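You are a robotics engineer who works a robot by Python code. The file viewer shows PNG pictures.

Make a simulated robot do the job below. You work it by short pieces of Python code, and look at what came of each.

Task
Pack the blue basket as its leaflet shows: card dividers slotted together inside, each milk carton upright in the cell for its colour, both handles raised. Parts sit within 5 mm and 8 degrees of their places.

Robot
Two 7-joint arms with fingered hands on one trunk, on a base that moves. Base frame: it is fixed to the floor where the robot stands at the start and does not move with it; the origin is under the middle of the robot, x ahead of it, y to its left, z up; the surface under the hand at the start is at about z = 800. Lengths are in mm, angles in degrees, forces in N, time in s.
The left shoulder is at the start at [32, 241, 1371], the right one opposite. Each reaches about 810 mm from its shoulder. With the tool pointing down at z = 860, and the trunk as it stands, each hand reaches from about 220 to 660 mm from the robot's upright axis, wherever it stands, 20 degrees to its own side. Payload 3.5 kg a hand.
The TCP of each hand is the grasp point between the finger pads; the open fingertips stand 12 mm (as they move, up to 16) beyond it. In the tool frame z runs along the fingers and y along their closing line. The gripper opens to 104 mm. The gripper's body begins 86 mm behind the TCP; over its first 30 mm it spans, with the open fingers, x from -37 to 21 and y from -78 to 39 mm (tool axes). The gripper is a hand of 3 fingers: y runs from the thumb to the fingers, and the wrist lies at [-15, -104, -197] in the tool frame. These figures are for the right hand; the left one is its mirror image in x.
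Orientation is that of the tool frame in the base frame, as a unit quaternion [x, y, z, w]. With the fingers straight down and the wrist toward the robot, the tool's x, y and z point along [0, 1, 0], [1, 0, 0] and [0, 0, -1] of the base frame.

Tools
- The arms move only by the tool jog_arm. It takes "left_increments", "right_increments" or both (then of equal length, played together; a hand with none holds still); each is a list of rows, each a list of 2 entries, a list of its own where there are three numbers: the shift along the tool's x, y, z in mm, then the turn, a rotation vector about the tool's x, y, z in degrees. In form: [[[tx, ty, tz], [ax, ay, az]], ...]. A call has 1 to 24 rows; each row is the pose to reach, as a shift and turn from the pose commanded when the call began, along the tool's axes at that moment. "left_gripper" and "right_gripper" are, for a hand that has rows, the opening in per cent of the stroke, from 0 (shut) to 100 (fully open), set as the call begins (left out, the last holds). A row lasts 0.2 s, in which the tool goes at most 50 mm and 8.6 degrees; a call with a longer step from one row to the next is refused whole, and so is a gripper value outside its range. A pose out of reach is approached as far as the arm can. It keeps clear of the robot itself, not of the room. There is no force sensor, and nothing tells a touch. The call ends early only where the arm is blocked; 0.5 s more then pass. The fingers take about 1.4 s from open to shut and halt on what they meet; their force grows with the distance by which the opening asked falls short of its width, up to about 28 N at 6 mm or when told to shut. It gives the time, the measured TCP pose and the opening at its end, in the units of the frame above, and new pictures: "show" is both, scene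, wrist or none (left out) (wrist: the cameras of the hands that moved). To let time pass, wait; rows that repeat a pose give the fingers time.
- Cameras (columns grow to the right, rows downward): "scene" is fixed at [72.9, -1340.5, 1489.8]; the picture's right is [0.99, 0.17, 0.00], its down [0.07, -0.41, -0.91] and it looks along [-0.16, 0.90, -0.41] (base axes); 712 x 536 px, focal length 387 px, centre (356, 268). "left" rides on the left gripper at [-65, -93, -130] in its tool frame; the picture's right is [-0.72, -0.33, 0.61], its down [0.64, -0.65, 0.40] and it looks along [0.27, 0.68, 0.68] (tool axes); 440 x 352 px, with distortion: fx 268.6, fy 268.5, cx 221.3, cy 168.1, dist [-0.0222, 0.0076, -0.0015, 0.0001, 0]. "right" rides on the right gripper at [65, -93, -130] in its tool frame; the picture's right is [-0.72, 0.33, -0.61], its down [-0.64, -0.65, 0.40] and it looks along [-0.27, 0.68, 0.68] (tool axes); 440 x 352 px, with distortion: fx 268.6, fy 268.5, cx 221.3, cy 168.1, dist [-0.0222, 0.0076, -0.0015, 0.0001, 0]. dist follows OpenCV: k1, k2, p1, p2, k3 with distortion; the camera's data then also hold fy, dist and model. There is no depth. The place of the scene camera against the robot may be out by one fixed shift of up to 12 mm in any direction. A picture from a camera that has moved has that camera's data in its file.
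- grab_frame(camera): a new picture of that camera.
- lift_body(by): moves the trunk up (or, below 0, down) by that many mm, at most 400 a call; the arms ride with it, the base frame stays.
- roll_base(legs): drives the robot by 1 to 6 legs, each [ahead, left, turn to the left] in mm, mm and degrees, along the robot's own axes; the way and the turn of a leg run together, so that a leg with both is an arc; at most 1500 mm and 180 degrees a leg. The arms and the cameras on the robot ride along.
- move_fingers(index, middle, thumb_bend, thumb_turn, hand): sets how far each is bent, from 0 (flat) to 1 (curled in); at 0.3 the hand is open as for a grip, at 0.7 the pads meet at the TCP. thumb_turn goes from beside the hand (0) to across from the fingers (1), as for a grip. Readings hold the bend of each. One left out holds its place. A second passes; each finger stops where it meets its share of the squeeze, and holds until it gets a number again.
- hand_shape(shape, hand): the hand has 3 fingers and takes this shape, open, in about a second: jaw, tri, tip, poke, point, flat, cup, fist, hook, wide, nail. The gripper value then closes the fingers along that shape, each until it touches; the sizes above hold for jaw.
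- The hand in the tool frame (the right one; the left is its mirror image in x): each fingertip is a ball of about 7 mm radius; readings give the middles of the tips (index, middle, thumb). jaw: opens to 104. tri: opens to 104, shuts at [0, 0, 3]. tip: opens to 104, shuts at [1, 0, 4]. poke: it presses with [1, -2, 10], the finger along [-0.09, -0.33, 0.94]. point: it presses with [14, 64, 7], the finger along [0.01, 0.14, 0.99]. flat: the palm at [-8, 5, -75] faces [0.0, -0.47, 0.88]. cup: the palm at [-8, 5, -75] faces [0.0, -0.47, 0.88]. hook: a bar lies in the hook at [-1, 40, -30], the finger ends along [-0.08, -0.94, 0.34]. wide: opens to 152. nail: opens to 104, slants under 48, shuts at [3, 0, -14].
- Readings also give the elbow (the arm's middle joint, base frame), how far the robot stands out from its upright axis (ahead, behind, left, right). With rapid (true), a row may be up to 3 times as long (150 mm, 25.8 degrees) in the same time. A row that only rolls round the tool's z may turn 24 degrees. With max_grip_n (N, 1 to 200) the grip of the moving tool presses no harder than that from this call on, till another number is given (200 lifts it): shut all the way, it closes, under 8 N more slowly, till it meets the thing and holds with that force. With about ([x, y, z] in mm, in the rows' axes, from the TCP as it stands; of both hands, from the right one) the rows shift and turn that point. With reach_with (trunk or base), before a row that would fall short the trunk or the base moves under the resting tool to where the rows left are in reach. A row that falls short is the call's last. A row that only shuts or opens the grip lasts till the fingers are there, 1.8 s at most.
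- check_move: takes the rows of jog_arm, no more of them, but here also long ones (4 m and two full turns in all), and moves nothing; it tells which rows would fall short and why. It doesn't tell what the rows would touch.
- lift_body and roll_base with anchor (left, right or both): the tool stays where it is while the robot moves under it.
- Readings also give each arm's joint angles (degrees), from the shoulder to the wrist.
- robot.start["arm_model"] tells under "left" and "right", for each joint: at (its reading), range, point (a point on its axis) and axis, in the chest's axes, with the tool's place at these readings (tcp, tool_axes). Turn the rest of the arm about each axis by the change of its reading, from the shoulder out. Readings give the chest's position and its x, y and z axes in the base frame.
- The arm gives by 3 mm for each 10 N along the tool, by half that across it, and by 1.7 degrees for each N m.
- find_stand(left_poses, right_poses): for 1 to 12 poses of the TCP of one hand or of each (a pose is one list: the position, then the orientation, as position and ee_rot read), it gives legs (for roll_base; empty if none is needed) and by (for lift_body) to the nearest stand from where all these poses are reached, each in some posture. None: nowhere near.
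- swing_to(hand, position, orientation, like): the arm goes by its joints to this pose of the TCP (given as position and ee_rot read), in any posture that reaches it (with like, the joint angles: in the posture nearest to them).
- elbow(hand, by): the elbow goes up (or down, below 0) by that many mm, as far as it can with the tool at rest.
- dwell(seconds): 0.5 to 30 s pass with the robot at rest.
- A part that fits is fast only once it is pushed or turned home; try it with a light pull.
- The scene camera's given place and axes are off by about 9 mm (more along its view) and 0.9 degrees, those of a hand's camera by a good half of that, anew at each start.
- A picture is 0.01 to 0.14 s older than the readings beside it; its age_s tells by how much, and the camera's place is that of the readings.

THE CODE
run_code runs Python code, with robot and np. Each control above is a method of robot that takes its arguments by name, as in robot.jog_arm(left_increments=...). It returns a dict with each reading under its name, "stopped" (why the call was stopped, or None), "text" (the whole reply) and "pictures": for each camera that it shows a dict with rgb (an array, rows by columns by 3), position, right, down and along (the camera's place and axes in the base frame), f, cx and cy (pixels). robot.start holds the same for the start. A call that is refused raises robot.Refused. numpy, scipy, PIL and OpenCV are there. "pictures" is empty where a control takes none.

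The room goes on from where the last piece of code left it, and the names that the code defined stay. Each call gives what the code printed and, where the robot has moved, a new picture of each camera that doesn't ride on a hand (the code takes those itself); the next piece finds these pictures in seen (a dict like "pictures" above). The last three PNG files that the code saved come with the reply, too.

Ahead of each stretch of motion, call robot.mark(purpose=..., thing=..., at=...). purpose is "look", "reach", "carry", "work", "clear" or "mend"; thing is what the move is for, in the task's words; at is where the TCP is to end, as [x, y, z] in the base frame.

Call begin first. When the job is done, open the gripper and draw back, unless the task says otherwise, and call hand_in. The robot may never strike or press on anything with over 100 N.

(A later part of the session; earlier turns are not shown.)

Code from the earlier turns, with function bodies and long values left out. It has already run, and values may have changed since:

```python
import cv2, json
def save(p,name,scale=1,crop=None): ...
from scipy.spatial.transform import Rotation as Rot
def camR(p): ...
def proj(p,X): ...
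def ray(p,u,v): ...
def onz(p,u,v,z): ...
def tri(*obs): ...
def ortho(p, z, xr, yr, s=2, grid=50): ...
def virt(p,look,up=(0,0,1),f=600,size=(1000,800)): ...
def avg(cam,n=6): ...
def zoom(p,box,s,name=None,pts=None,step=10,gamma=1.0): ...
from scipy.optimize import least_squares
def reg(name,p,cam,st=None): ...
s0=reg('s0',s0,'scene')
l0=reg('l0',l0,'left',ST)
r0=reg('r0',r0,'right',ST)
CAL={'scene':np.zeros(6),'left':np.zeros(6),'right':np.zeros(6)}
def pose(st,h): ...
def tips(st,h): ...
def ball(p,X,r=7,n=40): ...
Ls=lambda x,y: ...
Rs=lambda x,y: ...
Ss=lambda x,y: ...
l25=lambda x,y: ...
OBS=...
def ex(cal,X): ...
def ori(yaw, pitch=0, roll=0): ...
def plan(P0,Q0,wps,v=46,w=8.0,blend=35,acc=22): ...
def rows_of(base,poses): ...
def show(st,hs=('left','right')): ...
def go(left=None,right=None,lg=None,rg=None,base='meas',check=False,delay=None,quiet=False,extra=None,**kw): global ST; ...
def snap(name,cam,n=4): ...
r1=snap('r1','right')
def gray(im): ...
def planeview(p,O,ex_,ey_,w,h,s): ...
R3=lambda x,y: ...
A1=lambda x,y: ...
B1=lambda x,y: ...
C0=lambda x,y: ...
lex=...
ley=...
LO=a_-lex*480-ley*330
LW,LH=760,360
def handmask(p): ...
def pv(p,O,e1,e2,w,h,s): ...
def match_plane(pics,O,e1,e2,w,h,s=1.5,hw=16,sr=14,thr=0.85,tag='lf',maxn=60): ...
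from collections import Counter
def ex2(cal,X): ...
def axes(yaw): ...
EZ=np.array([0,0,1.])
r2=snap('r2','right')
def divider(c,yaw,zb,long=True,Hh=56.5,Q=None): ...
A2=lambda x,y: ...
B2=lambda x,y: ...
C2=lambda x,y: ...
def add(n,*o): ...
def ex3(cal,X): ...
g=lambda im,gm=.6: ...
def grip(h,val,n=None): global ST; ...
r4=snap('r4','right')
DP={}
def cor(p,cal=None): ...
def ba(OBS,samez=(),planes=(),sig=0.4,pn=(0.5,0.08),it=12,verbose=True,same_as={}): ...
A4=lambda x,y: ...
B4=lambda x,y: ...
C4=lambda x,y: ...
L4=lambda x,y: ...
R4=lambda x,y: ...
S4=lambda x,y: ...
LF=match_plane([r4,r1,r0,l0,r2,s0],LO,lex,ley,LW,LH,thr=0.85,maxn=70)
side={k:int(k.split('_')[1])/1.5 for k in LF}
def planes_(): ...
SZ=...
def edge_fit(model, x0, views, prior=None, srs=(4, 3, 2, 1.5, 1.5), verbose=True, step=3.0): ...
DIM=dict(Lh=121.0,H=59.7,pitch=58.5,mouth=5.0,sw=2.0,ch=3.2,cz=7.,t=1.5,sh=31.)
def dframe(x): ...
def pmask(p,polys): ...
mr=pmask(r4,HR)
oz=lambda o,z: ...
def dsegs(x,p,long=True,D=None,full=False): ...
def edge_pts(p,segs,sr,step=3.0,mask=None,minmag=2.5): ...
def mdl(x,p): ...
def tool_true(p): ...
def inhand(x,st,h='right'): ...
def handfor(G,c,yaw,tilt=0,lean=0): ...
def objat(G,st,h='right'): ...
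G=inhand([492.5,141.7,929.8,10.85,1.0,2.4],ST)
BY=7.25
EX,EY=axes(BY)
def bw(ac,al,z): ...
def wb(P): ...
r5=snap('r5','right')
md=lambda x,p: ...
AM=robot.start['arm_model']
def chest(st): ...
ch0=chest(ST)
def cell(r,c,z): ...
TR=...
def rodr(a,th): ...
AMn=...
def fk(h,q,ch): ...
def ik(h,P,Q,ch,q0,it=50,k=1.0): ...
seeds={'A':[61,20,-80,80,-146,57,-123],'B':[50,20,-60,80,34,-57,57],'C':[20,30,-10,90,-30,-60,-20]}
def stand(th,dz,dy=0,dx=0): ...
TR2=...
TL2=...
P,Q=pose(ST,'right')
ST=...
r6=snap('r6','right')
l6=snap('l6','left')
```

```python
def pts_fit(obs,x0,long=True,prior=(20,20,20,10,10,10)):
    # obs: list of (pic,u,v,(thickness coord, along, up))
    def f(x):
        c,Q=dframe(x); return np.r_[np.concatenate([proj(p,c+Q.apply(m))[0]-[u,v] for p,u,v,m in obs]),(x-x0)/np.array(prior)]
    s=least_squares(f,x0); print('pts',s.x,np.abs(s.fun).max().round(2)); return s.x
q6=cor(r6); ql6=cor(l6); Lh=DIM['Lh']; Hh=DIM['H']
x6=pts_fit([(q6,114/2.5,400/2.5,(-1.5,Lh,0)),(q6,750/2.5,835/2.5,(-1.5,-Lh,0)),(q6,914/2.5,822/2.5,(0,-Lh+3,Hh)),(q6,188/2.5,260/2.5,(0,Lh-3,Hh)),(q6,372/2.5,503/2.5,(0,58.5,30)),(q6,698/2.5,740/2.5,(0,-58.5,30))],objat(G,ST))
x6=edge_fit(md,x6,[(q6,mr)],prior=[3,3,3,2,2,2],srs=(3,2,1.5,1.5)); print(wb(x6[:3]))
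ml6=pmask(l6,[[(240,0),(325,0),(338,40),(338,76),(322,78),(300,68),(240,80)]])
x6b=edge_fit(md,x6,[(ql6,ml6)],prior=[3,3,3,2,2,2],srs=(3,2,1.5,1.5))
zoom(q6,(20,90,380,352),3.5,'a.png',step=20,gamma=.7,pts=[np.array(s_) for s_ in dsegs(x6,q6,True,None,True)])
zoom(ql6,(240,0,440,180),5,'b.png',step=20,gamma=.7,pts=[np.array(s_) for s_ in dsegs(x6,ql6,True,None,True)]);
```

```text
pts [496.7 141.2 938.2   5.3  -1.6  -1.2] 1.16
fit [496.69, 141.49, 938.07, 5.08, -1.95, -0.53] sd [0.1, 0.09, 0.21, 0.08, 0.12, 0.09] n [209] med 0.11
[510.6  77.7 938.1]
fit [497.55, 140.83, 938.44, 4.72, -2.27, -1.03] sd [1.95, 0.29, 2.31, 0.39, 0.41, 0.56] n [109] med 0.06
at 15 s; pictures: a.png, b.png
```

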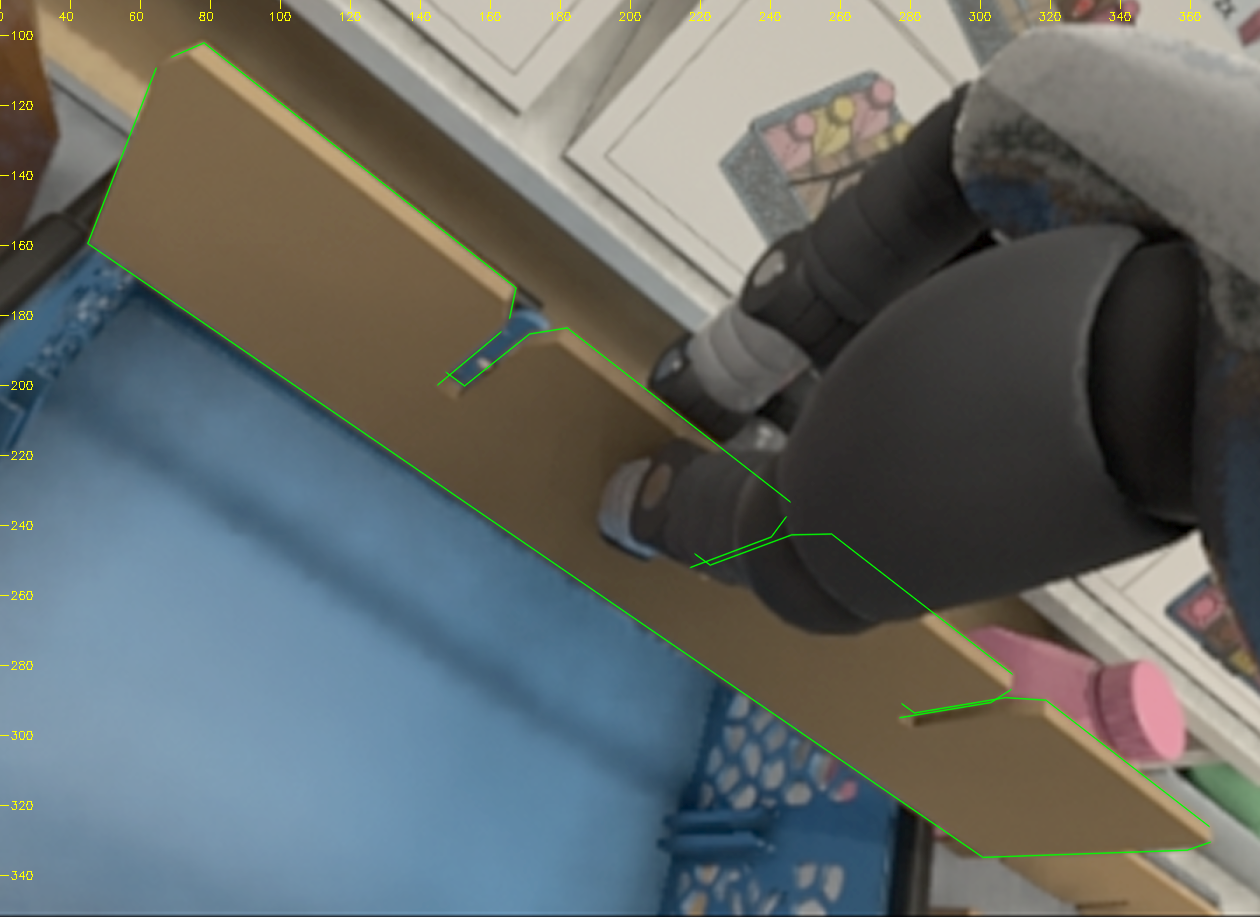

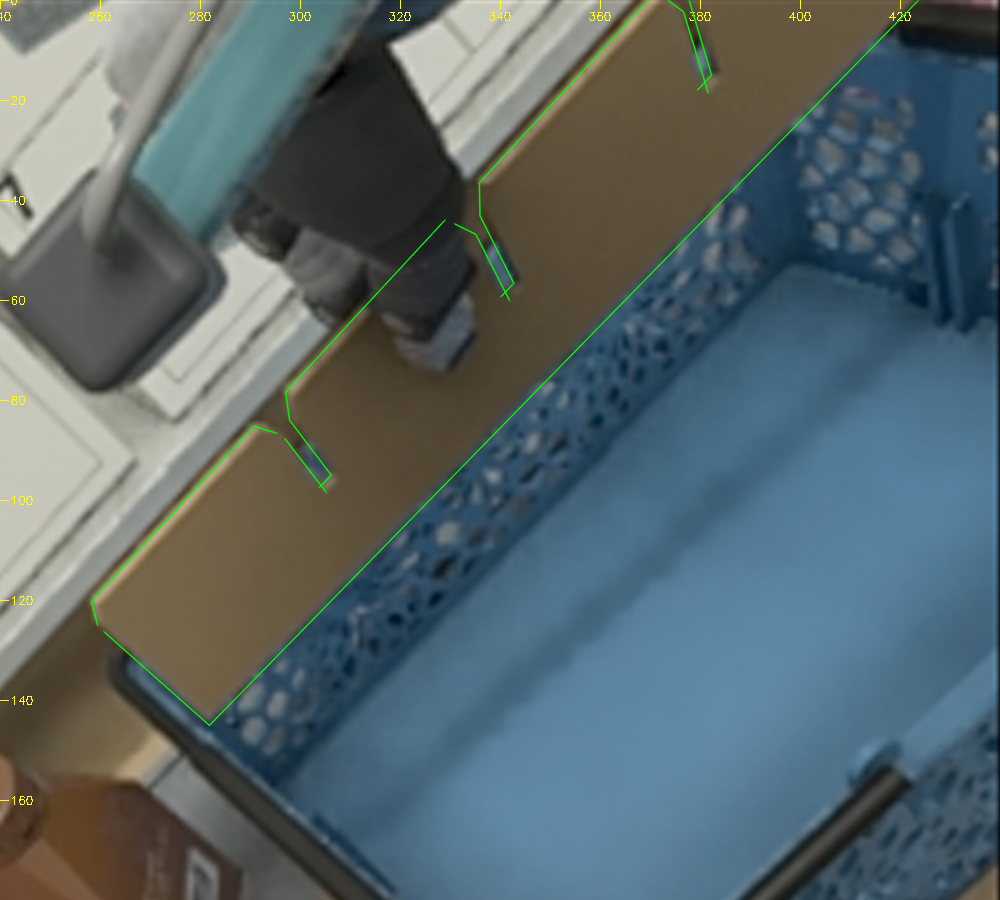

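```python
def rematch(pics,maxn=70):
    global LF,side
    LF=match_plane(pics,LO,lex,ley,LW,LH,thr=0.85,maxn=maxn,sr=10); side={k:int(k.split('_')[1])/1.5 for k in LF}
    print(len(LF),Counter(p['name'] for o in LF.values() for p,_,_ in o))
def track(pa,pb,pts,z=None,win=15):
    # pts: 3D approx points ; LK from their projections in pa to pb
    ua=proj(cor(pa),pts).astype(np.float32); ub=proj(cor(pb),pts).astype(np.float32)
    ub,st,err=cv2.calcOpticalFlowPyrLK(gray(pa['rgb']),gray(pb['rgb']),ua,ub.copy(),winSize=(win,win),maxLevel=1,flags=cv2.OPTFLOW_USE_INITIAL_FLOW)
    return ua,ub,st.ravel(),err.ravel()
A5=lambda x,y:(r5,x/8,90+y/8); B5=lambda x,y:(r5,205+x/8,255+y/8)
OBS['ribLf']=(A4(295,1082),A5(124,1056)); OBS['ribLb']=(A4(348,1030),A5(176,1002)); OBS['ribLft']=(A4(388,908),A5(212,888))
add('ribRb',B5(94,555)); add('ribRf',B5(81,610)); add('h4',B5(447,688))
for k in ('ribLf','ribLb','ribLft','ribRb','ribRf','h4'):
    p,u,v=[o for o in OBS[k] if o[0] is r5][0]; P=onz(cor(p),u,v,{'ribLft':862,'h4':881}.get(k,814))
    ua,ub,st,er=track(r5,r6,[P]); add(k,(r6,*ub[0])); print(k,ub[0],er)
for k in ('ribRb','ribRf','h4','floorBR','hingeBR','ribRft'):
    o=[o for o in OBS[k] if o[0]['cam']=='left'][0]
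    ub,st,er=cv2.calcOpticalFlowPyrLK(gray(o[0]['rgb']),gray(l6['rgb']),np.array([o[1:]],np.float32),None,winSize=(13,13),maxLevel=1); print(k,ub,er)
    if k!='hingeBR': add(k,(l6,*ub[0]))
rematch([r6,r5,r4,r1,r0,l0,l6,r2,s0])
SZ2=SZ+[(['ribLf','ribLb','floorBR'],.4)]
SA={'l4':'l0','l5':'l0','r3':'r2'}
cal,dp,X=ba({**OBS,**LF},SZ2,planes_(),same_as=SA,pn=(1.0,0.1)); CAL.update(cal); DP.update(dp)
for k in ('ribLf','ribLb','ribLft','ribRb','ribRf','ribRft','ribRbt','floorBR','hingeBR','hingeBL','h4','long1top','l1end','long1bot','l1endb','d_bl','d_br'): print(k,wb(X[k]),[ (proj(cor(p),X[k])[0]-[u,v]).round(1).tolist() for p,u,v in OBS[k]])
```

```text
ribLf [ 15.9 226.4] [2.6]
ribLb [ 22.7 219.2] [3.]
ribLft [ 26.5 206.5] [5.6]
ribRb [208.7 323.9] [2.9]
ribRf [207.8 330.5] [2.]
h4 [250.4 340.3] [4.8]
ribRb [[433.5  65.1]] [[5.8]]
ribRf [[451.3  65.4]] [[5.8]]
h4 [[438.7  30.7]] [[7.3]]
floorBR [[398.6  53.7]] [[4.9]]
hingeBR [[300.1  95.4]] [[14.2]]
ribRft [[433.1  38.7]] [[2.7]]
130 Counter({'s0': 95, 'r0': 60, 'l0': 46, 'l6': 37, 'r1': 28, 'r5': 23, 'r6': 21, 'r4': 21, 'r2': 2})
scene [1.5, -6.99, -0.09, 0.19, -0.81, -0.07] +- [4.83, 4.42, 4.88, 0.11, 0.17, 0.22]
left [-0.84, 2.27, -4.59, 0.17, -0.11, -0.27] +- [2.17, 2.19, 2.16, 0.19, 0.17, 0.14]
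right [0.95, 0.14, 5.7, 0.27, -0.48, 0.05] +- [2.16, 2.12, 2.12, 0.15, 0.14, 0.13]
cost 448 n 394
  l0 58 rms 0.25 [-0.35, 0.2, -0.14, 0.03, -0.03, -0.02]
  r0 81 rms 0.04 [0.2, 0.09, -0.36, 0.01, 0.04, 0.04]
  l6 42 rms 2410.31 [0.26, 0.05, -0.37, -0.01, 0.02, -0.01]
  s0 112 rms 0.12 []
  r4 38 rms 0.15 [0.39, 0.7, 0.42, -0.06, -0.04, 0.01]
  r1 48 rms 0.03 [0.63, -0.9, 0.39, 0.01, -0.02, -0.04]
  r2 21 rms 0.14 [-1.03, -0.41, 0.54, -0.05, -0.0, 0.01]
  l4 13 rms 0.3 [-0.35, 0.2, -0.14, 0.03, -0.03, -0.02]
  s4 1 rms 0.74 []
  r5 29 rms 0.1 [-0.73, 0.68, -0.49, 0.07, 0.03, -0.02]
  r6 27 rms 0.16 [0.66, -0.13, 0.14, 0.05, -0.06, 0.01]
ribLf [507.8 193.6 814.3] [[-0.2, 0.1], [-0.0, 0.2], [0.2, -0.4]]
ribLb [515.3 193.7 814.3] [[0.2, -0.1], [0.1, -0.0], [-0.3, 0.1]]
ribLft [514.3 195.2 850.3] [[-0.2, 0.2], [0.1, -0.1], [0.1, -0.1]]
ribRb [516.9 -38.2 814.2] [[-0.0, -0.3], [0.2, 0.3], [-0.2, 0.2], [0.7, 0.1], [-5.1, 0.1]]
ribRf [509.4 -37.8 815.1] [[-0.2, -0.6], [0.1, -0.2], [-0.0, 0.2], [0.0, 0.2], [-18.3, 1.0]]
ribRft [508.4 -42.  867.4] [[-0.0, 0.0], [-0.3, -0.1], [0.3, 0.1]]
ribRbt [519.9 -44.7 861.5] [[0.5, -0.0], [0.1, 1.0]]
floorBR [571.9 -42.  814.3] [[0.0, 0.3], [-0.0, 0.1], [-0.1, -0.4]]
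hingeBR [572.3  41.4 917.9] [[-0.1, 0.0], [0.1, 0.1], [-0.3, -0.2]]
hingeBL [570.4 115.4 917. ] [[0.0, 0.7], [-1.0, 0.3], [0.4, -0.1]]
h4 [501.  -43.2 882.4] [[0.0, 0.1], [-0.1, -0.1], [0.1, -0.0], [-0.1, -0.1], [0.1, 0.1]]
long1top [ 529.  -133.3  868.7] [[0.3, 0.2], [0.4, 0.1], [-0.3, -0.3], [-0.2, -0.2]]
l1end [ 529.6 -369.7  869. ] [[0.1, -0.1], [-0.1, 0.1]]
long1bot [ 527.6 -130.4  809.4] [[-0.2, 0.1], [-0.2, 0.5], [0.3, -0.2]]
l1endb [ 528.3 -372.5  809.5] [[-0.0, 0.2], [0.0, -0.1]]
d_bl [495.2 198.2 936.9] [[0.0, 0.1], [-0.3, 0.0]]
d_br [513.3 -42.2 927.8] [[-0.2, 0.1], [-0.2, -0.3], [-0.5, 0.6]]
at 15 s; pictures: none, as the robot has not moved
```

```python
for k in ('ribRb','ribRf'): OBS[k]=tuple(o for o in OBS[k] if o[0] is not l6)
def goodbase(o):
    P=np.array([p['position'] for p,_,_ in o]); return np.ptp(P,axis=0).max()>60
LF={k:o for k,o in LF.items() if goodbase(o)}
cal,dp,X=ba({**OBS,**LF},SZ2,planes_(),same_as=SA,pn=(0.7,0.08)); CAL.update(cal); DP.update(dp)
for k in ('ribLf','ribLb','ribRb','ribRf','floorBR'): print(k,wb(X[k]))
# wall-plane views: look at both ends, rectified to the plane of the card (across = 512.5)
def endview(p,al,s=9):
    im=planeview(cor(p),bw(512.5,al+22,945),-EY,-EZ,44,140,s); return im
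def zview(p,z,al,ac0=470,ac1=570,s=8):
    im=planeview(cor(p),bw(ac1,al+15,z),-EY,-EX,30,ac1-ac0,s); im=(255*(im/255.)**.55).astype(np.uint8)
    for d in range(-14,15,2):
        cv2.line(im,(int((15-d)*s),0),(int((15-d)*s),14 if d%10==0 else 7),(255,255,0),1)
    cv2.line(im,(15*s,0),(15*s,im.shape[0]),(255,0,0),1) if False else None
    for r in range(40,im.shape[0],80): cv2.line(im,(15*s,r),(15*s,r+12),(255,0,0),1)
    cv2.putText(im,f"{p['name']} z{z} a{al}",(4,36),0,.5,(255,255,0),1); return im
save(np.hstack([zview(p,814.3,199) for p in (r4,r5,r6)]+[zview(p,814.3,-44) for p in (r4,r6,r0,l0)]),'a.png')
save(np.hstack([zview(p,912,199,440,540) for p in (r4,r6,l0)]+[zview(p,912,-44,440,540) for p in (r4,r6,r0,l0)]),'b.png')
```

```text
scene [0.3, -7.41, -0.51, 0.2, -0.85, -0.11] +- [4.61, 4.32, 4.39, 0.11, 0.17, 0.21]
left [-0.88, 2.26, -4.69, 0.12, -0.16, -0.31] +- [2.13, 2.14, 2.12, 0.19, 0.16, 0.13]
right [1.29, 0.46, 5.79, 0.31, -0.51, 0.02] +- [2.11, 2.08, 2.08, 0.13, 0.12, 0.12]
cost 150 n 359
  l0 30 rms 0.1 [-0.14, 0.07, 0.01, 0.03, -0.0, -0.02]
  r0 81 rms 0.04 [0.13, 0.02, -0.43, 0.0, 0.03, 0.03]
  l6 12 rms 0.14 [0.1, 0.06, -0.27, -0.02, -0.01, 0.0]
  s0 112 rms 0.12 []
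  r4 37 rms 0.11 [0.38, 0.56, 0.4, -0.05, -0.03, 0.01]
  r1 48 rms 0.03 [0.61, -0.69, 0.23, -0.0, -0.03, -0.04]
  r2 21 rms 0.15 [-0.93, -0.25, 0.37, -0.04, 0.01, 0.01]
  l4 13 rms 0.29 [-0.14, 0.07, 0.01, 0.03, -0.0, -0.02]
  s4 1 rms 0.77 []
  r5 28 rms 0.08 [-0.7, 0.56, -0.44, 0.07, 0.04, -0.02]
  r6 26 rms 0.17 [0.59, -0.17, 0.17, 0.04, -0.06, 0.01]
ribLf [507.8 193.1 814.2]
ribLb [515.3 193.1 814.2]
ribRb [516.4 -37.9 815.3]
ribRf [509.1 -38.1 815.6]
floorBR [571.8 -42.7 814.2]
at 15 s; pictures: a.png, b.png
```

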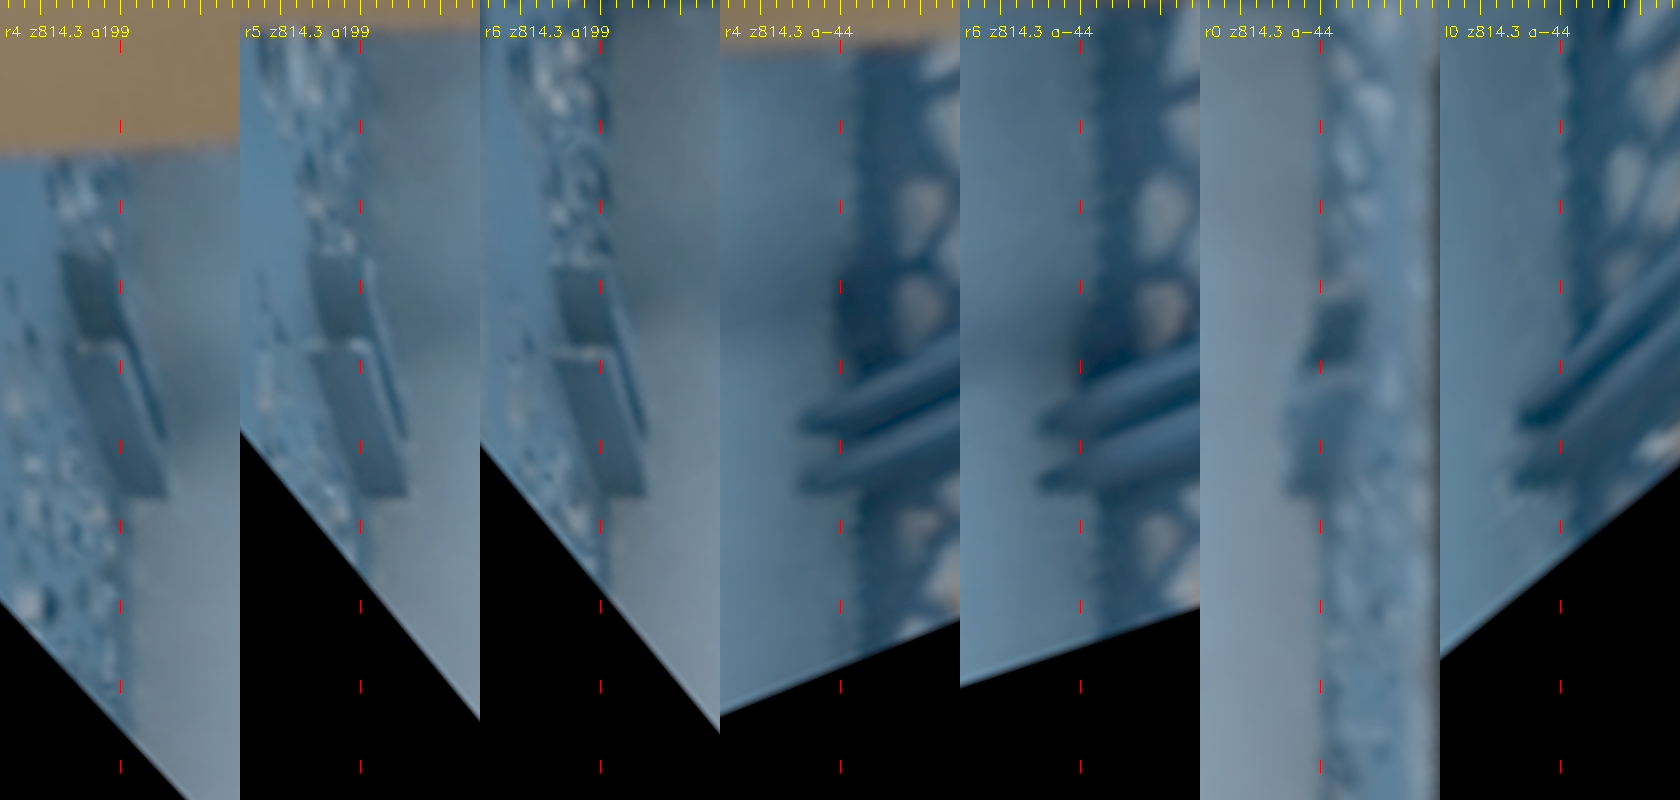

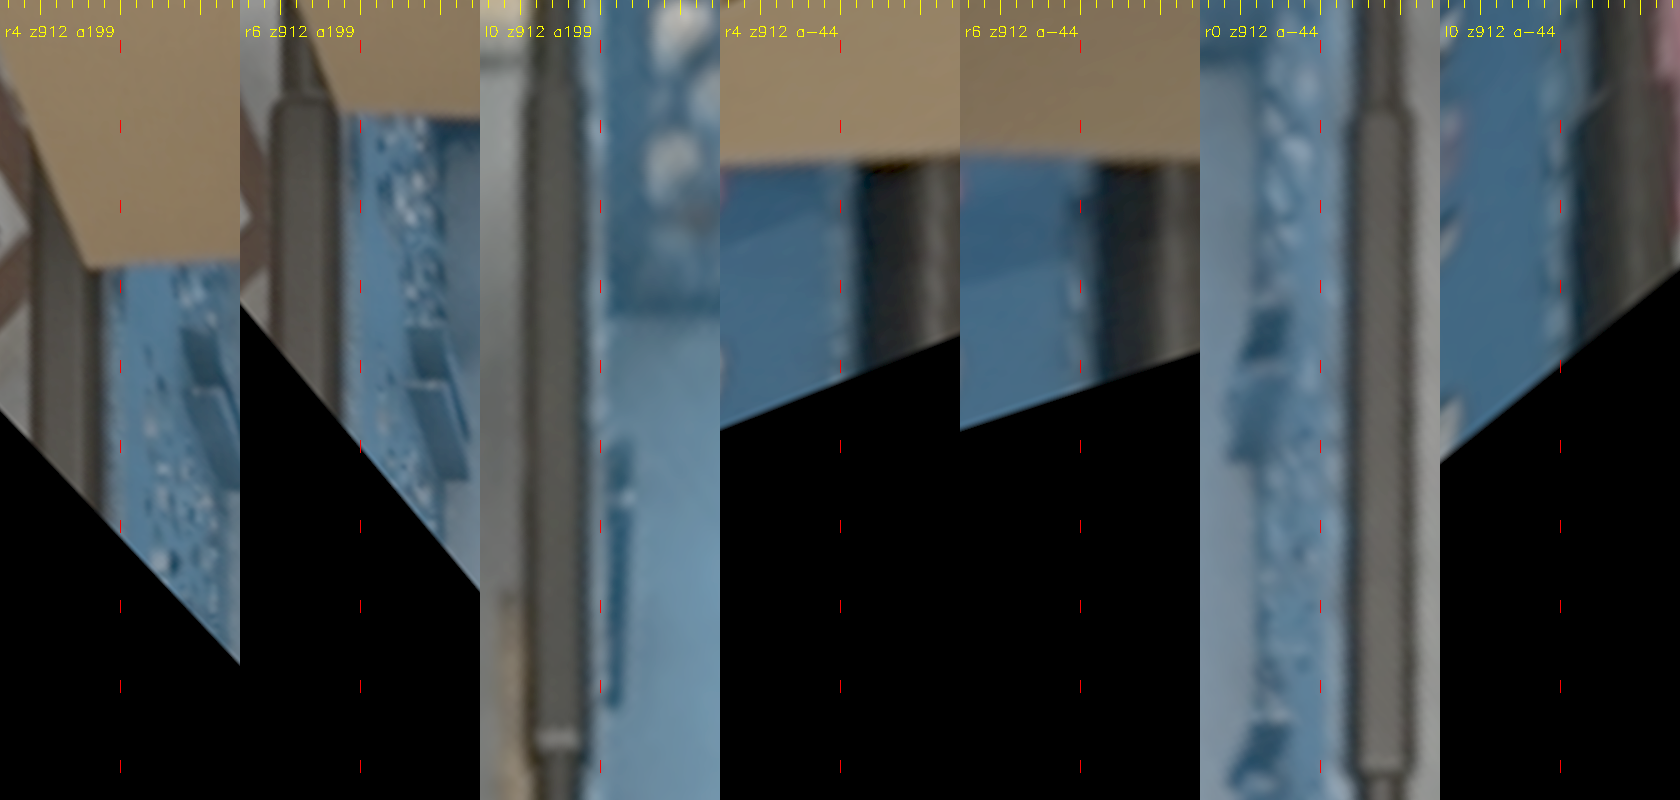

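```python
q6=cor(r6); x6=edge_fit(md,x6,[(q6,mr)],prior=[3,3,3,2,2,2],srs=(3,2,1.5,1.5)); print(wb(x6[:3]))
G=inhand(x6,ST); AL0=77.0; ACB=513.1; ZF=814.3
wp=[handfor(G,bw(ACB,AL0,922),BY-10),handfor(G,bw(ACB,AL0,898),BY-10)+(12,),handfor(G,bw(ACB,AL0,874),BY)+(12,)]
go(right=wp+[handfor(G,bw(ACB,AL0,ZF),BY)],check=True)
robot.mark(purpose='carry',thing='long card divider',at=handfor(G,bw(ACB,AL0,ZF),BY)[0].tolist())
go(right=wp,v=25,w=6,blend=4)
r7=snap('r7','right'); l7=snap('l7','left')
q=cor(r7); x7=objat(G,ST); print(x7)
zoom(q,(0,80,400,352),3.3,'a.png',step=20,gamma=.7,pts=[np.array(s_) for s_ in dsegs(x7,q,True,None,True)])
q=cor(l7); zoom(q,(240,0,440,200),5,'b.png',step=20,gamma=.7,pts=[np.array(s_) for s_ in dsegs(x7,q,True,None,True)]);
```

```text
fit [496.83, 141.07, 939.02, 4.98, -2.03, -0.54] sd [0.1, 0.09, 0.21, 0.09, 0.12, 0.09] n [210] med 0.1
[510.7  77.2 939. ]
12 rows: every row is in reach
right fingertips at the last pose, as now bent (base frame): [[503.0, 170.0, 857.0], [506.0, 154.0, 859.0], [493.0, 163.0, 858.0]]
8 rows, clock 16.9
right [499.  164.5 921.7] ypr [ 6.3 -2.   1.2] gap 0.0 j [  72.    4.  -96.   78. -150.   78.  -85.] elb [ 375. -141. 1175.] dcmd [-2.8  4.2  0.6]
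[500.  142.2 874.5   7.2  -0.3  -0.3]
at 17 s; pictures: scene, a.png, b.png
```

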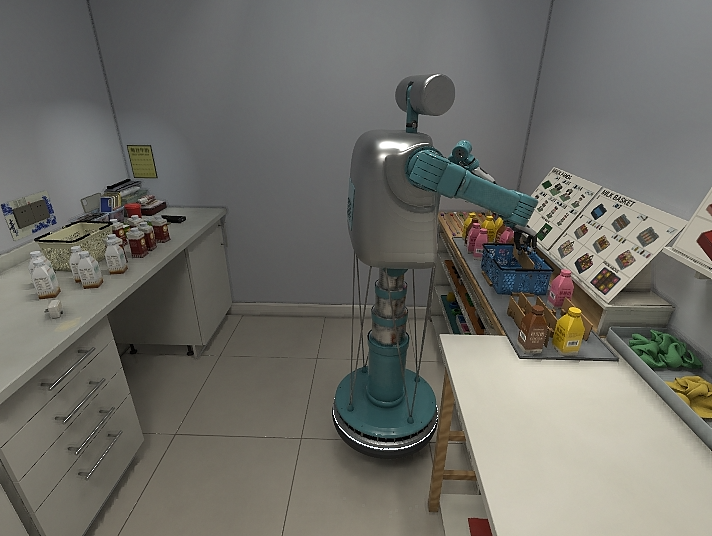

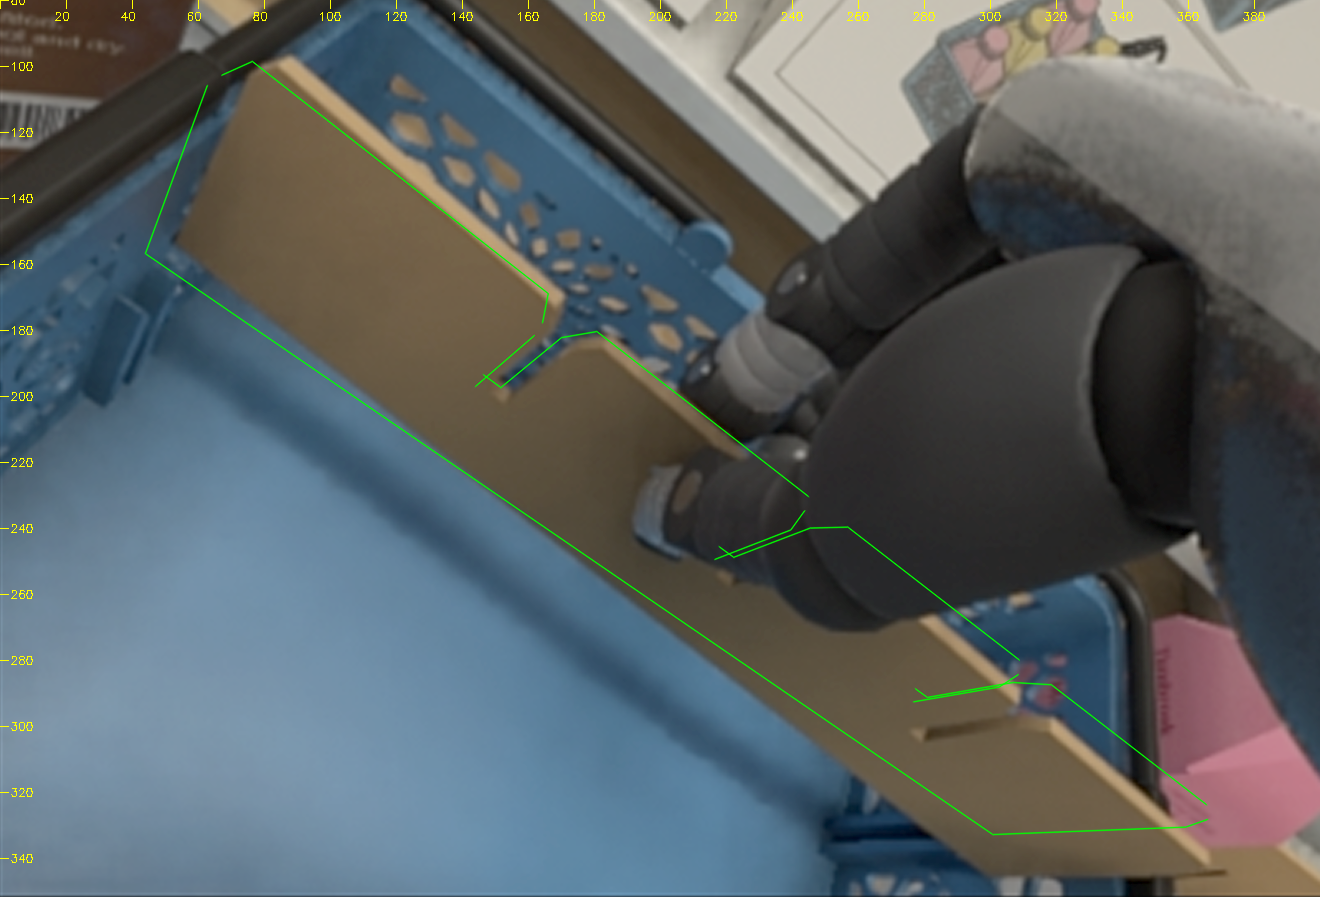

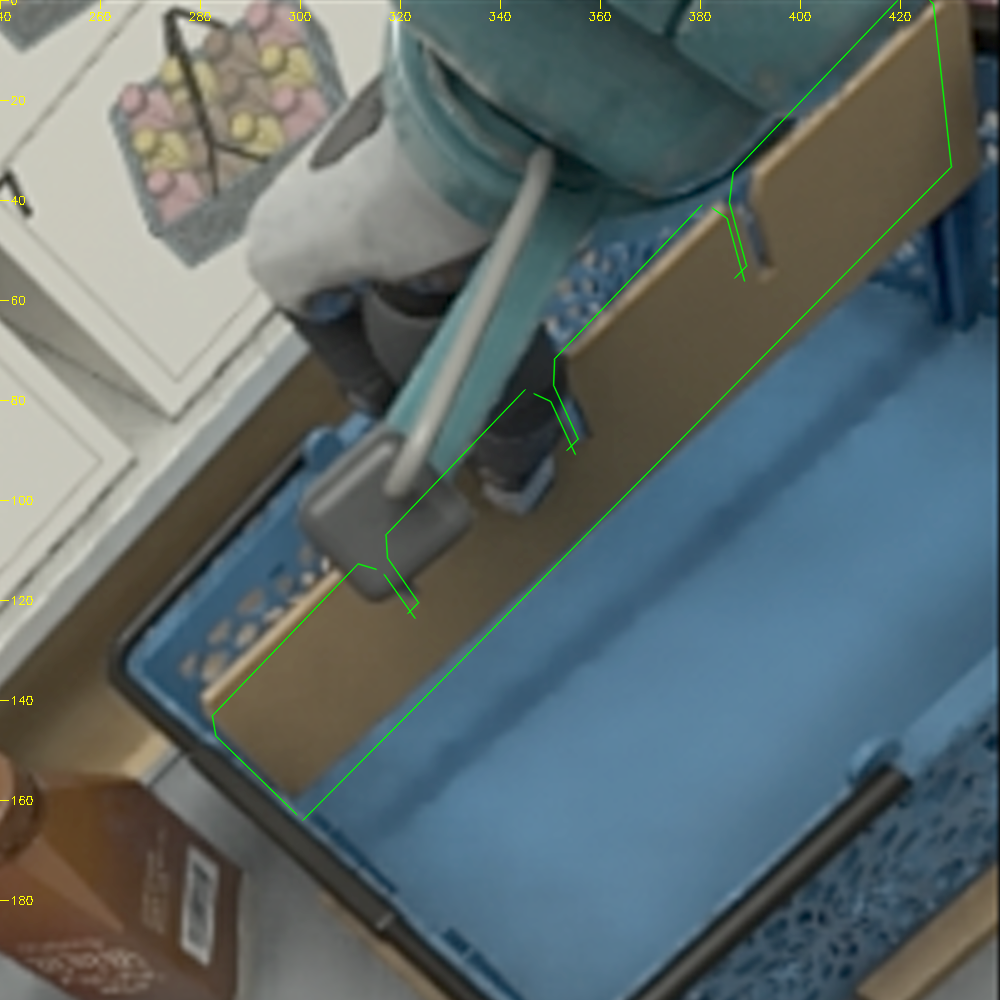

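```python
REFS=[r6,r4,r1,r0,l0]
def localize(p,extra_pts=(),verbose=True,refs=None):
    # match against the mapped leaflet features
    DP.pop(p['name'],None); s=1.5;hw=16;sr=10
    im,m=pv(p,LO,lex,ley,LW,LH,s); M=cv2.erode(m.astype(np.uint8),np.ones((2*hw+5,)*2,np.uint8),borderValue=0)>0
    ob=list(extra_pts)
    for rp,(rim_,rm),pls,cs in MAP:
        for x,y in cs:
            if not M[y,x]: continue
            r=cv2.matchTemplate(im[y-hw-sr:y+hw+sr+1,x-hw-sr:x+hw+sr+1],rim_[y-hw:y+hw+1,x-hw:x+hw+1],cv2.TM_CCOEFF_NORMED); _,mx,_,(u,v)=cv2.minMaxLoc(r)
            if mx<.85 or u in(0,2*sr) or v in(0,2*sr): continue
            du=0.5*(r[v,u-1]-r[v,u+1])/(r[v,u-1]-2*mx+r[v,u+1]); dv=0.5*(r[v-1,u]-r[v+1,u])/(r[v-1,u]-2*mx+r[v+1,u])
            c,n=pls[0 if x/s>243 else 1]; o=rp['position']; d=LO+lex*x/s+ley*y/s-o; Xw=o+d*((c-o)@n)/(d@n)
            ob.append((Xw,*proj(cor(p),LO+lex*(x+u+du-sr)/s+ley*(y+v+dv-sr)/s)[0]))
    if len(ob)<3: print('localize: too few',len(ob)); return cor(p)
    Xs=np.array([o[0] for o in ob]); U=np.array([o[1:] for o in ob]); ps=np.repeat([0.8,0.08],3)
    f=lambda d:np.r_[((proj(cor(p,{p['cam']:CAL[p['cam']]+d}),Xs)-U)/0.6).ravel(),d/ps]
    s_=least_squares(f,np.zeros(6),loss='soft_l1'); DP[p['name']]=s_.x
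    if verbose: print('loc',p['name'],len(ob),np.round(s_.x,2).tolist(),'med',np.round(np.median(abs(s_.fun))*.6,2))
    return cor(p)
def buildmap(refs):
    global MAP
    pls=[]
    for ks,_ in planes_():
        Pp=np.array([X[k] for k in ks]); c=Pp.mean(0); pls.append((c,np.linalg.svd(Pp-c,full_matrices=False)[2][2]))
    MAP=[]
    for rp in refs:
        im,m=pv(rp,LO,lex,ley,LW,LH,1.5); mk=cv2.erode(m.astype(np.uint8),np.ones((37,37),np.uint8),borderValue=0)*255; b=27; mk[:b]=0;mk[-b:]=0;mk[:,:b]=0;mk[:,-b:]=0; mk[int(338*1.5):]=0; mk[:int(40*1.5)]=0; mk[:,int(655*1.5):]=0; mk[:,int(222*1.5):int(252*1.5)]=0
        c=cv2.goodFeaturesToTrack(im,50,0.03,24,mask=mk,blockSize=11)
        MAP.append((cor(rp),(im,m),pls,c[:,0].astype(int)))
buildmap(REFS)
q7=localize(r7); ql7=localize(l7)
Z=lambda x,y:(x/3.3,80+y/3.3)
x7=pts_fit([(q7,*Z(176,243),(-1.5,Lh,0)),(q7,*Z(990,877),(-1.5,-Lh,0)),(q7,*Z(1210,862),(0,-Lh+3,Hh)),(q7,*Z(284,62),(0,Lh-3,Hh)),(q7,*Z(500,395),(0,58.5,30)),(q7,*Z(918,733),(0,-58.5,30))],objat(G,ST))
x7=edge_fit(md,x7,[(q7,mr)],prior=[3,3,3,2,2,2],srs=(3,2,1.5,1.5))
def ends(x,long=True):
    c,Q=dframe(x); L_=(DIM if long else DIMS)['Lh']; H_=DIM['H']
    print('centre',wb(c),'ypl',np.round(x[3:6],2).tolist(),'bottom ends',wb(c+Q.apply([0,L_,0])),wb(c+Q.apply([0,-L_,0])),'top ends',wb(c+Q.apply([0,L_,H_])),wb(c+Q.apply([0,-L_,H_])))
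ends(x7)
def bsegs():
    o=[]
    for al,sg in ((198.4,-1),(-44.6,1)):
        o.append(np.array([bw(396,al,ZF),bw(572,al,ZF)])); o.append(np.array([bw(396,al,911.5),bw(572,al,911.5)]))
        for ac in (ACB,ACB-58.5):
            for k in (-1,1): o.append(np.array([bw(ac+k*2.5,al+sg*5.5,ZF),bw(ac+k*2.5,al+sg*5.5,856),bw(ac+k*5,al+sg*5.5,864),bw(ac+k*5,al,864)]))
    o.append(np.array([bw(572,198.4,ZF),bw(572,-44.6,ZF)])); return o
zoom(q7,(0,80,400,352),3.3,'a.png',step=20,gamma=.6,pts=[np.array(s_) for s_ in dsegs(x7,q7,True,None,True)]+bsegs())
zoom(ql7,(240,0,440,200),5,'b.png',step=20,gamma=.6,pts=[np.array(s_) for s_ in dsegs(x7,ql7,True,None,True)]+bsegs());
print(ST['right_fingertips'],ST['right_bend'])
```

```text
loc r7 12 [0.82, -1.11, -0.15, -0.03, -0.02, -0.01] med 0.1
loc l7 50 [0.2, -0.08, -0.35, -0.01, -0.01, -0.03] med 0.05
pts [498.8 139.9 875.    3.9   0.3  -0.2] 1.07
fit [498.81, 140.24, 875.09, 3.73, 0.05, 0.35] sd [0.08, 0.09, 0.17, 0.08, 0.11, 0.08] n [220] med 0.08
centre [512.5  76.2 875.1] ypl [3.73, 0.05, 0.35] bottom ends [519.9 196.5 875.2] [505.1 -44.2 875. ] top ends [520.3 196.5 935.3] [505.5 -44.3 935.1]
[[6.5, 4.0, 4.6], [-12.4, 3.9, 2.1], [-0.2, -6.8, 3.6]] [0.7, 0.71, 0.71, 1.0]
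at 17 s; pictures: a.png, b.png
```

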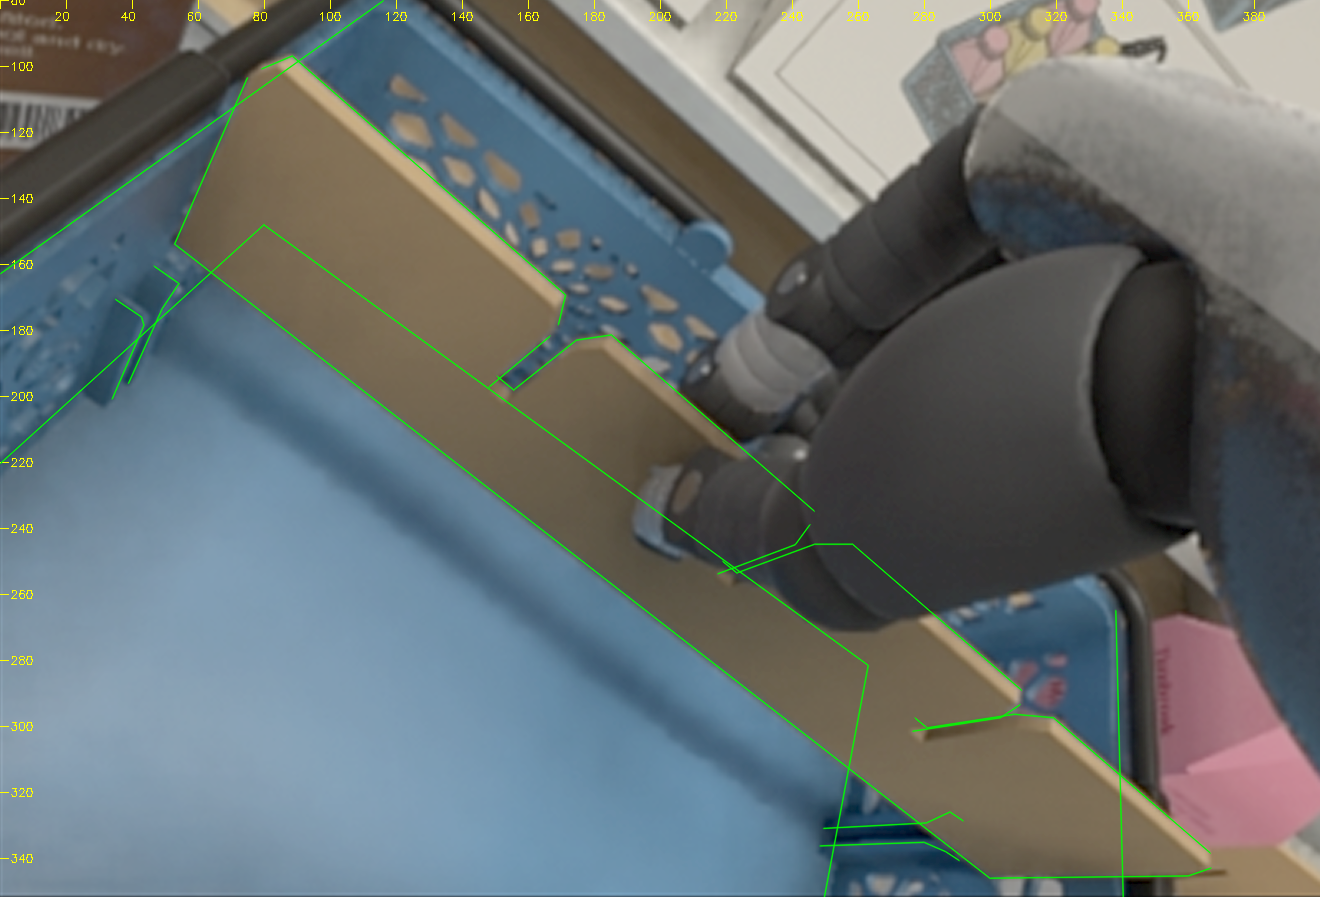

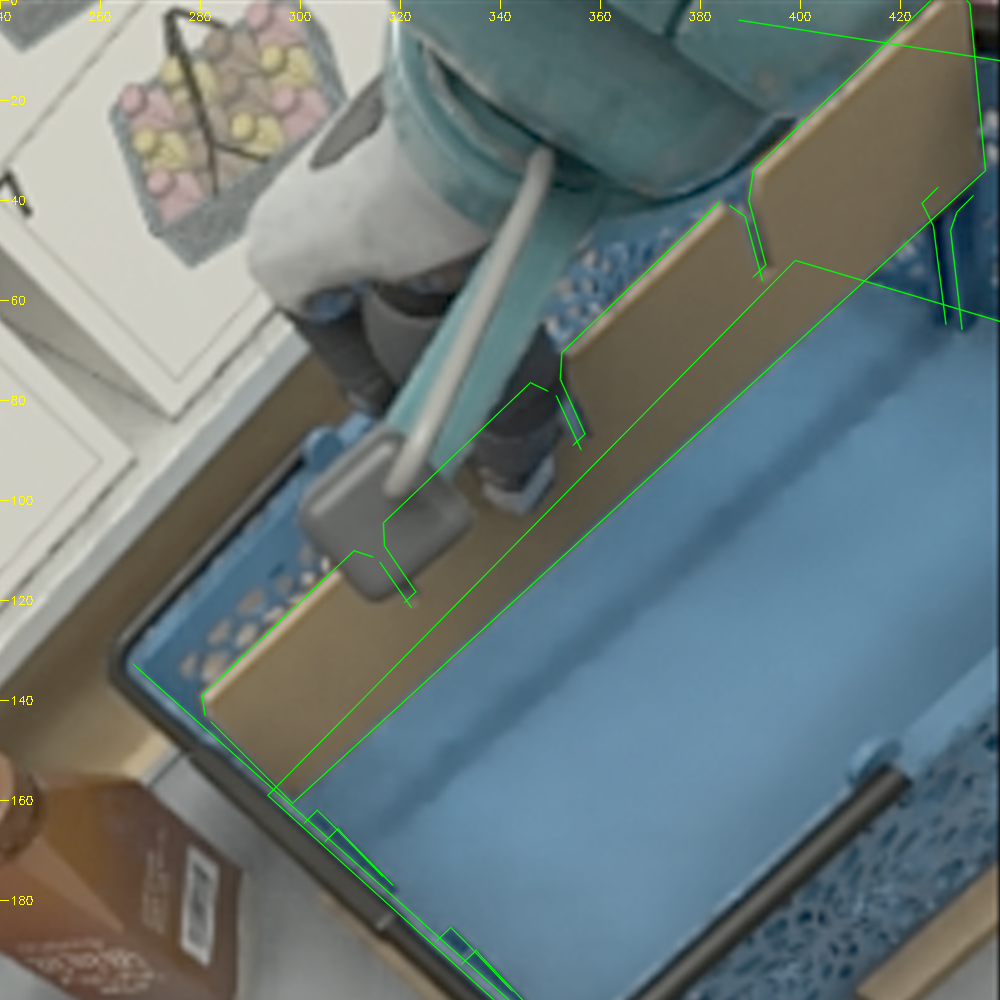

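```python
G=inhand(x7,ST)
go(right=[handfor(G,bw(ACB,AL0+0.3,871),BY)],v=8,w=2.5)
def look(n,x0=None,long=True,showl=True,mask=None):
    r=snap('r'+n,'right'); q=localize(r); x=objat(G,ST) if x0 is None else x0
    m=(lambda x,p:dsegs(x,p,long)); mask=mr if mask is None else mask
    x=edge_fit(m,x,[(q,mask)],prior=[4,4,4,3,3,3],srs=(9,6,4,3,2,1.5,1.5)); ends(x,long)
    zoom(q,(0,80,400,352),3.3,'a.png',step=20,gamma=.6,pts=[np.array(s_) for s_ in dsegs(x,q,long,None,True)]+bsegs())
    if showl:
        l=snap('l'+n,'left'); ql=localize(l); zoom(ql,(240,0,440,220),4.5,'b.png',step=20,gamma=.6,pts=[np.array(s_) for s_ in dsegs(x,ql,long,None,True)])
    print(ST['right_fingertips']); return x
x8=look('8')
```

```text
2 rows, clock 17.7
right [498.6 163.8 916.3] ypr [ 9.9 -1.9  1.4] gap 0.0 j [  72.    5.  -97.   79. -150.   75.  -87.] elb [ 376. -145. 1175.] dcmd [-1.9  2.3 -0.7]
loc r8 12 [0.52, 0.23, 0.44, 0.02, -0.01, -0.0] med 0.09
fit [499.15, 142.48, 869.78, 8.73, -0.26, -0.45] sd [0.08, 0.09, 0.16, 0.08, 0.11, 0.07] n [218] med 0.07
centre [513.1  78.3 869.8] ypl [8.73, -0.26, -0.45] bottom ends [510.  198.9 869.2] [516.3 -42.2 870.3] top ends [509.5 199.2 929.3] [515.8 -42.  930.4]
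loc l8 50 [0.19, -0.19, -0.33, -0.02, -0.01, -0.03] med 0.04
[[6.5, 4.0, 4.6], [-6.5, 4.3, 1.4], [1.1, -6.6, 3.6]]
at 18 s; pictures: scene, a.png, b.png
```

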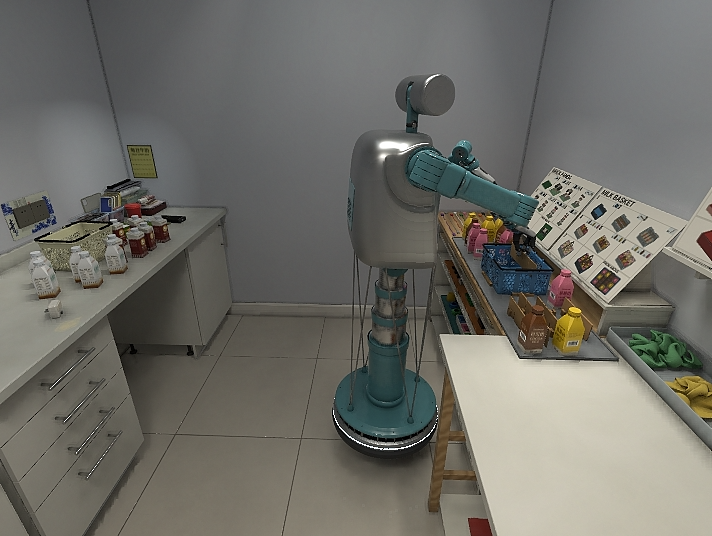

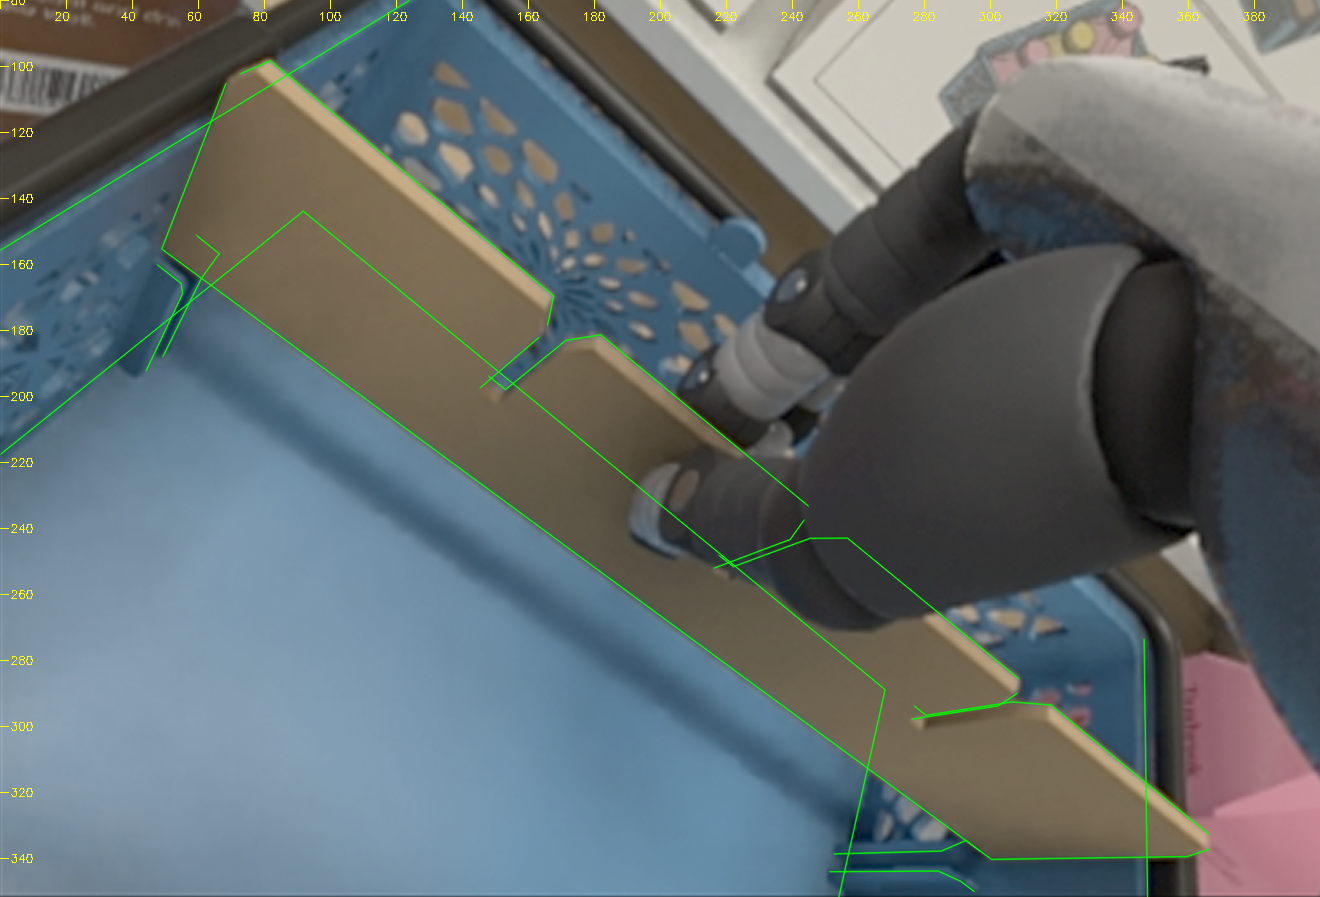

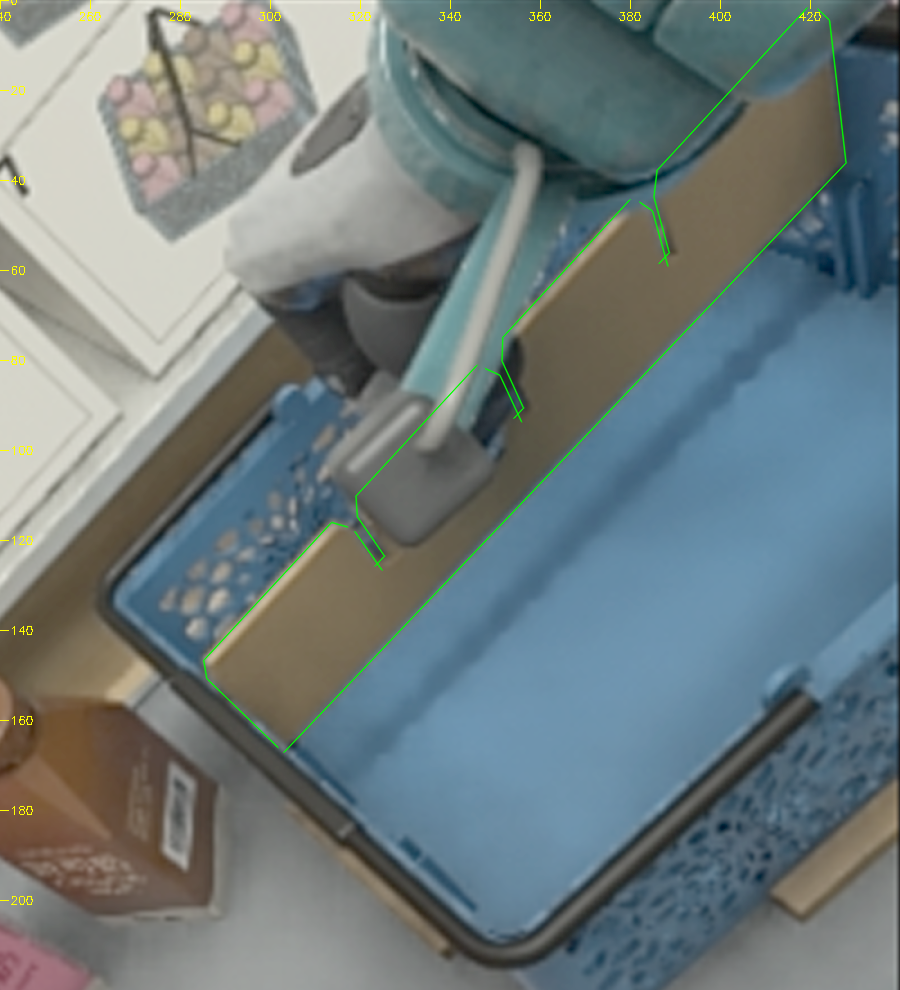

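```python
G=inhand(x8,ST)
go(right=[handfor(G,bw(ACB,AL0+0.3,869),BY+0.15),handfor(G,bw(ACB,AL0+0.3,850),BY+0.15)],v=8,w=2,blend=1)
x9=look('9')
```

```text
4 rows, clock 18.8
right [498.5 164.  897.3] ypr [ 8.6 -1.7  1.7] gap 0.0 j [  71.    4.  -97.   76. -151.   74.  -86.] elb [ 375. -141. 1165.] dcmd [-3.1  3.8  0. ]
loc r9 4 [0.26, -0.42, 0.15, -0.01, 0.0, -0.01] med 0.13
fit [499.05, 141.9, 852.04, 12.05, 4.46, -0.86] sd [0.14, 0.12, 0.31, 0.1, 0.16, 0.15] n [211] med 0.15
centre [513.   77.8 852. ] ypl [12.05, 4.46, -0.86] bottom ends [502.9 197.6 861.4] [523.  -42.  842.7] top ends [502.4 192.9 921.3] [522.5 -46.8 902.6]
loc l9 52 [0.22, -0.13, -0.35, -0.02, -0.01, -0.03] med 0.04
[[6.5, 4.0, 4.6], [-8.7, 5.1, 3.0], [0.0, -7.1, 2.9]]
at 19 s; pictures: scene, a.png, b.png
```

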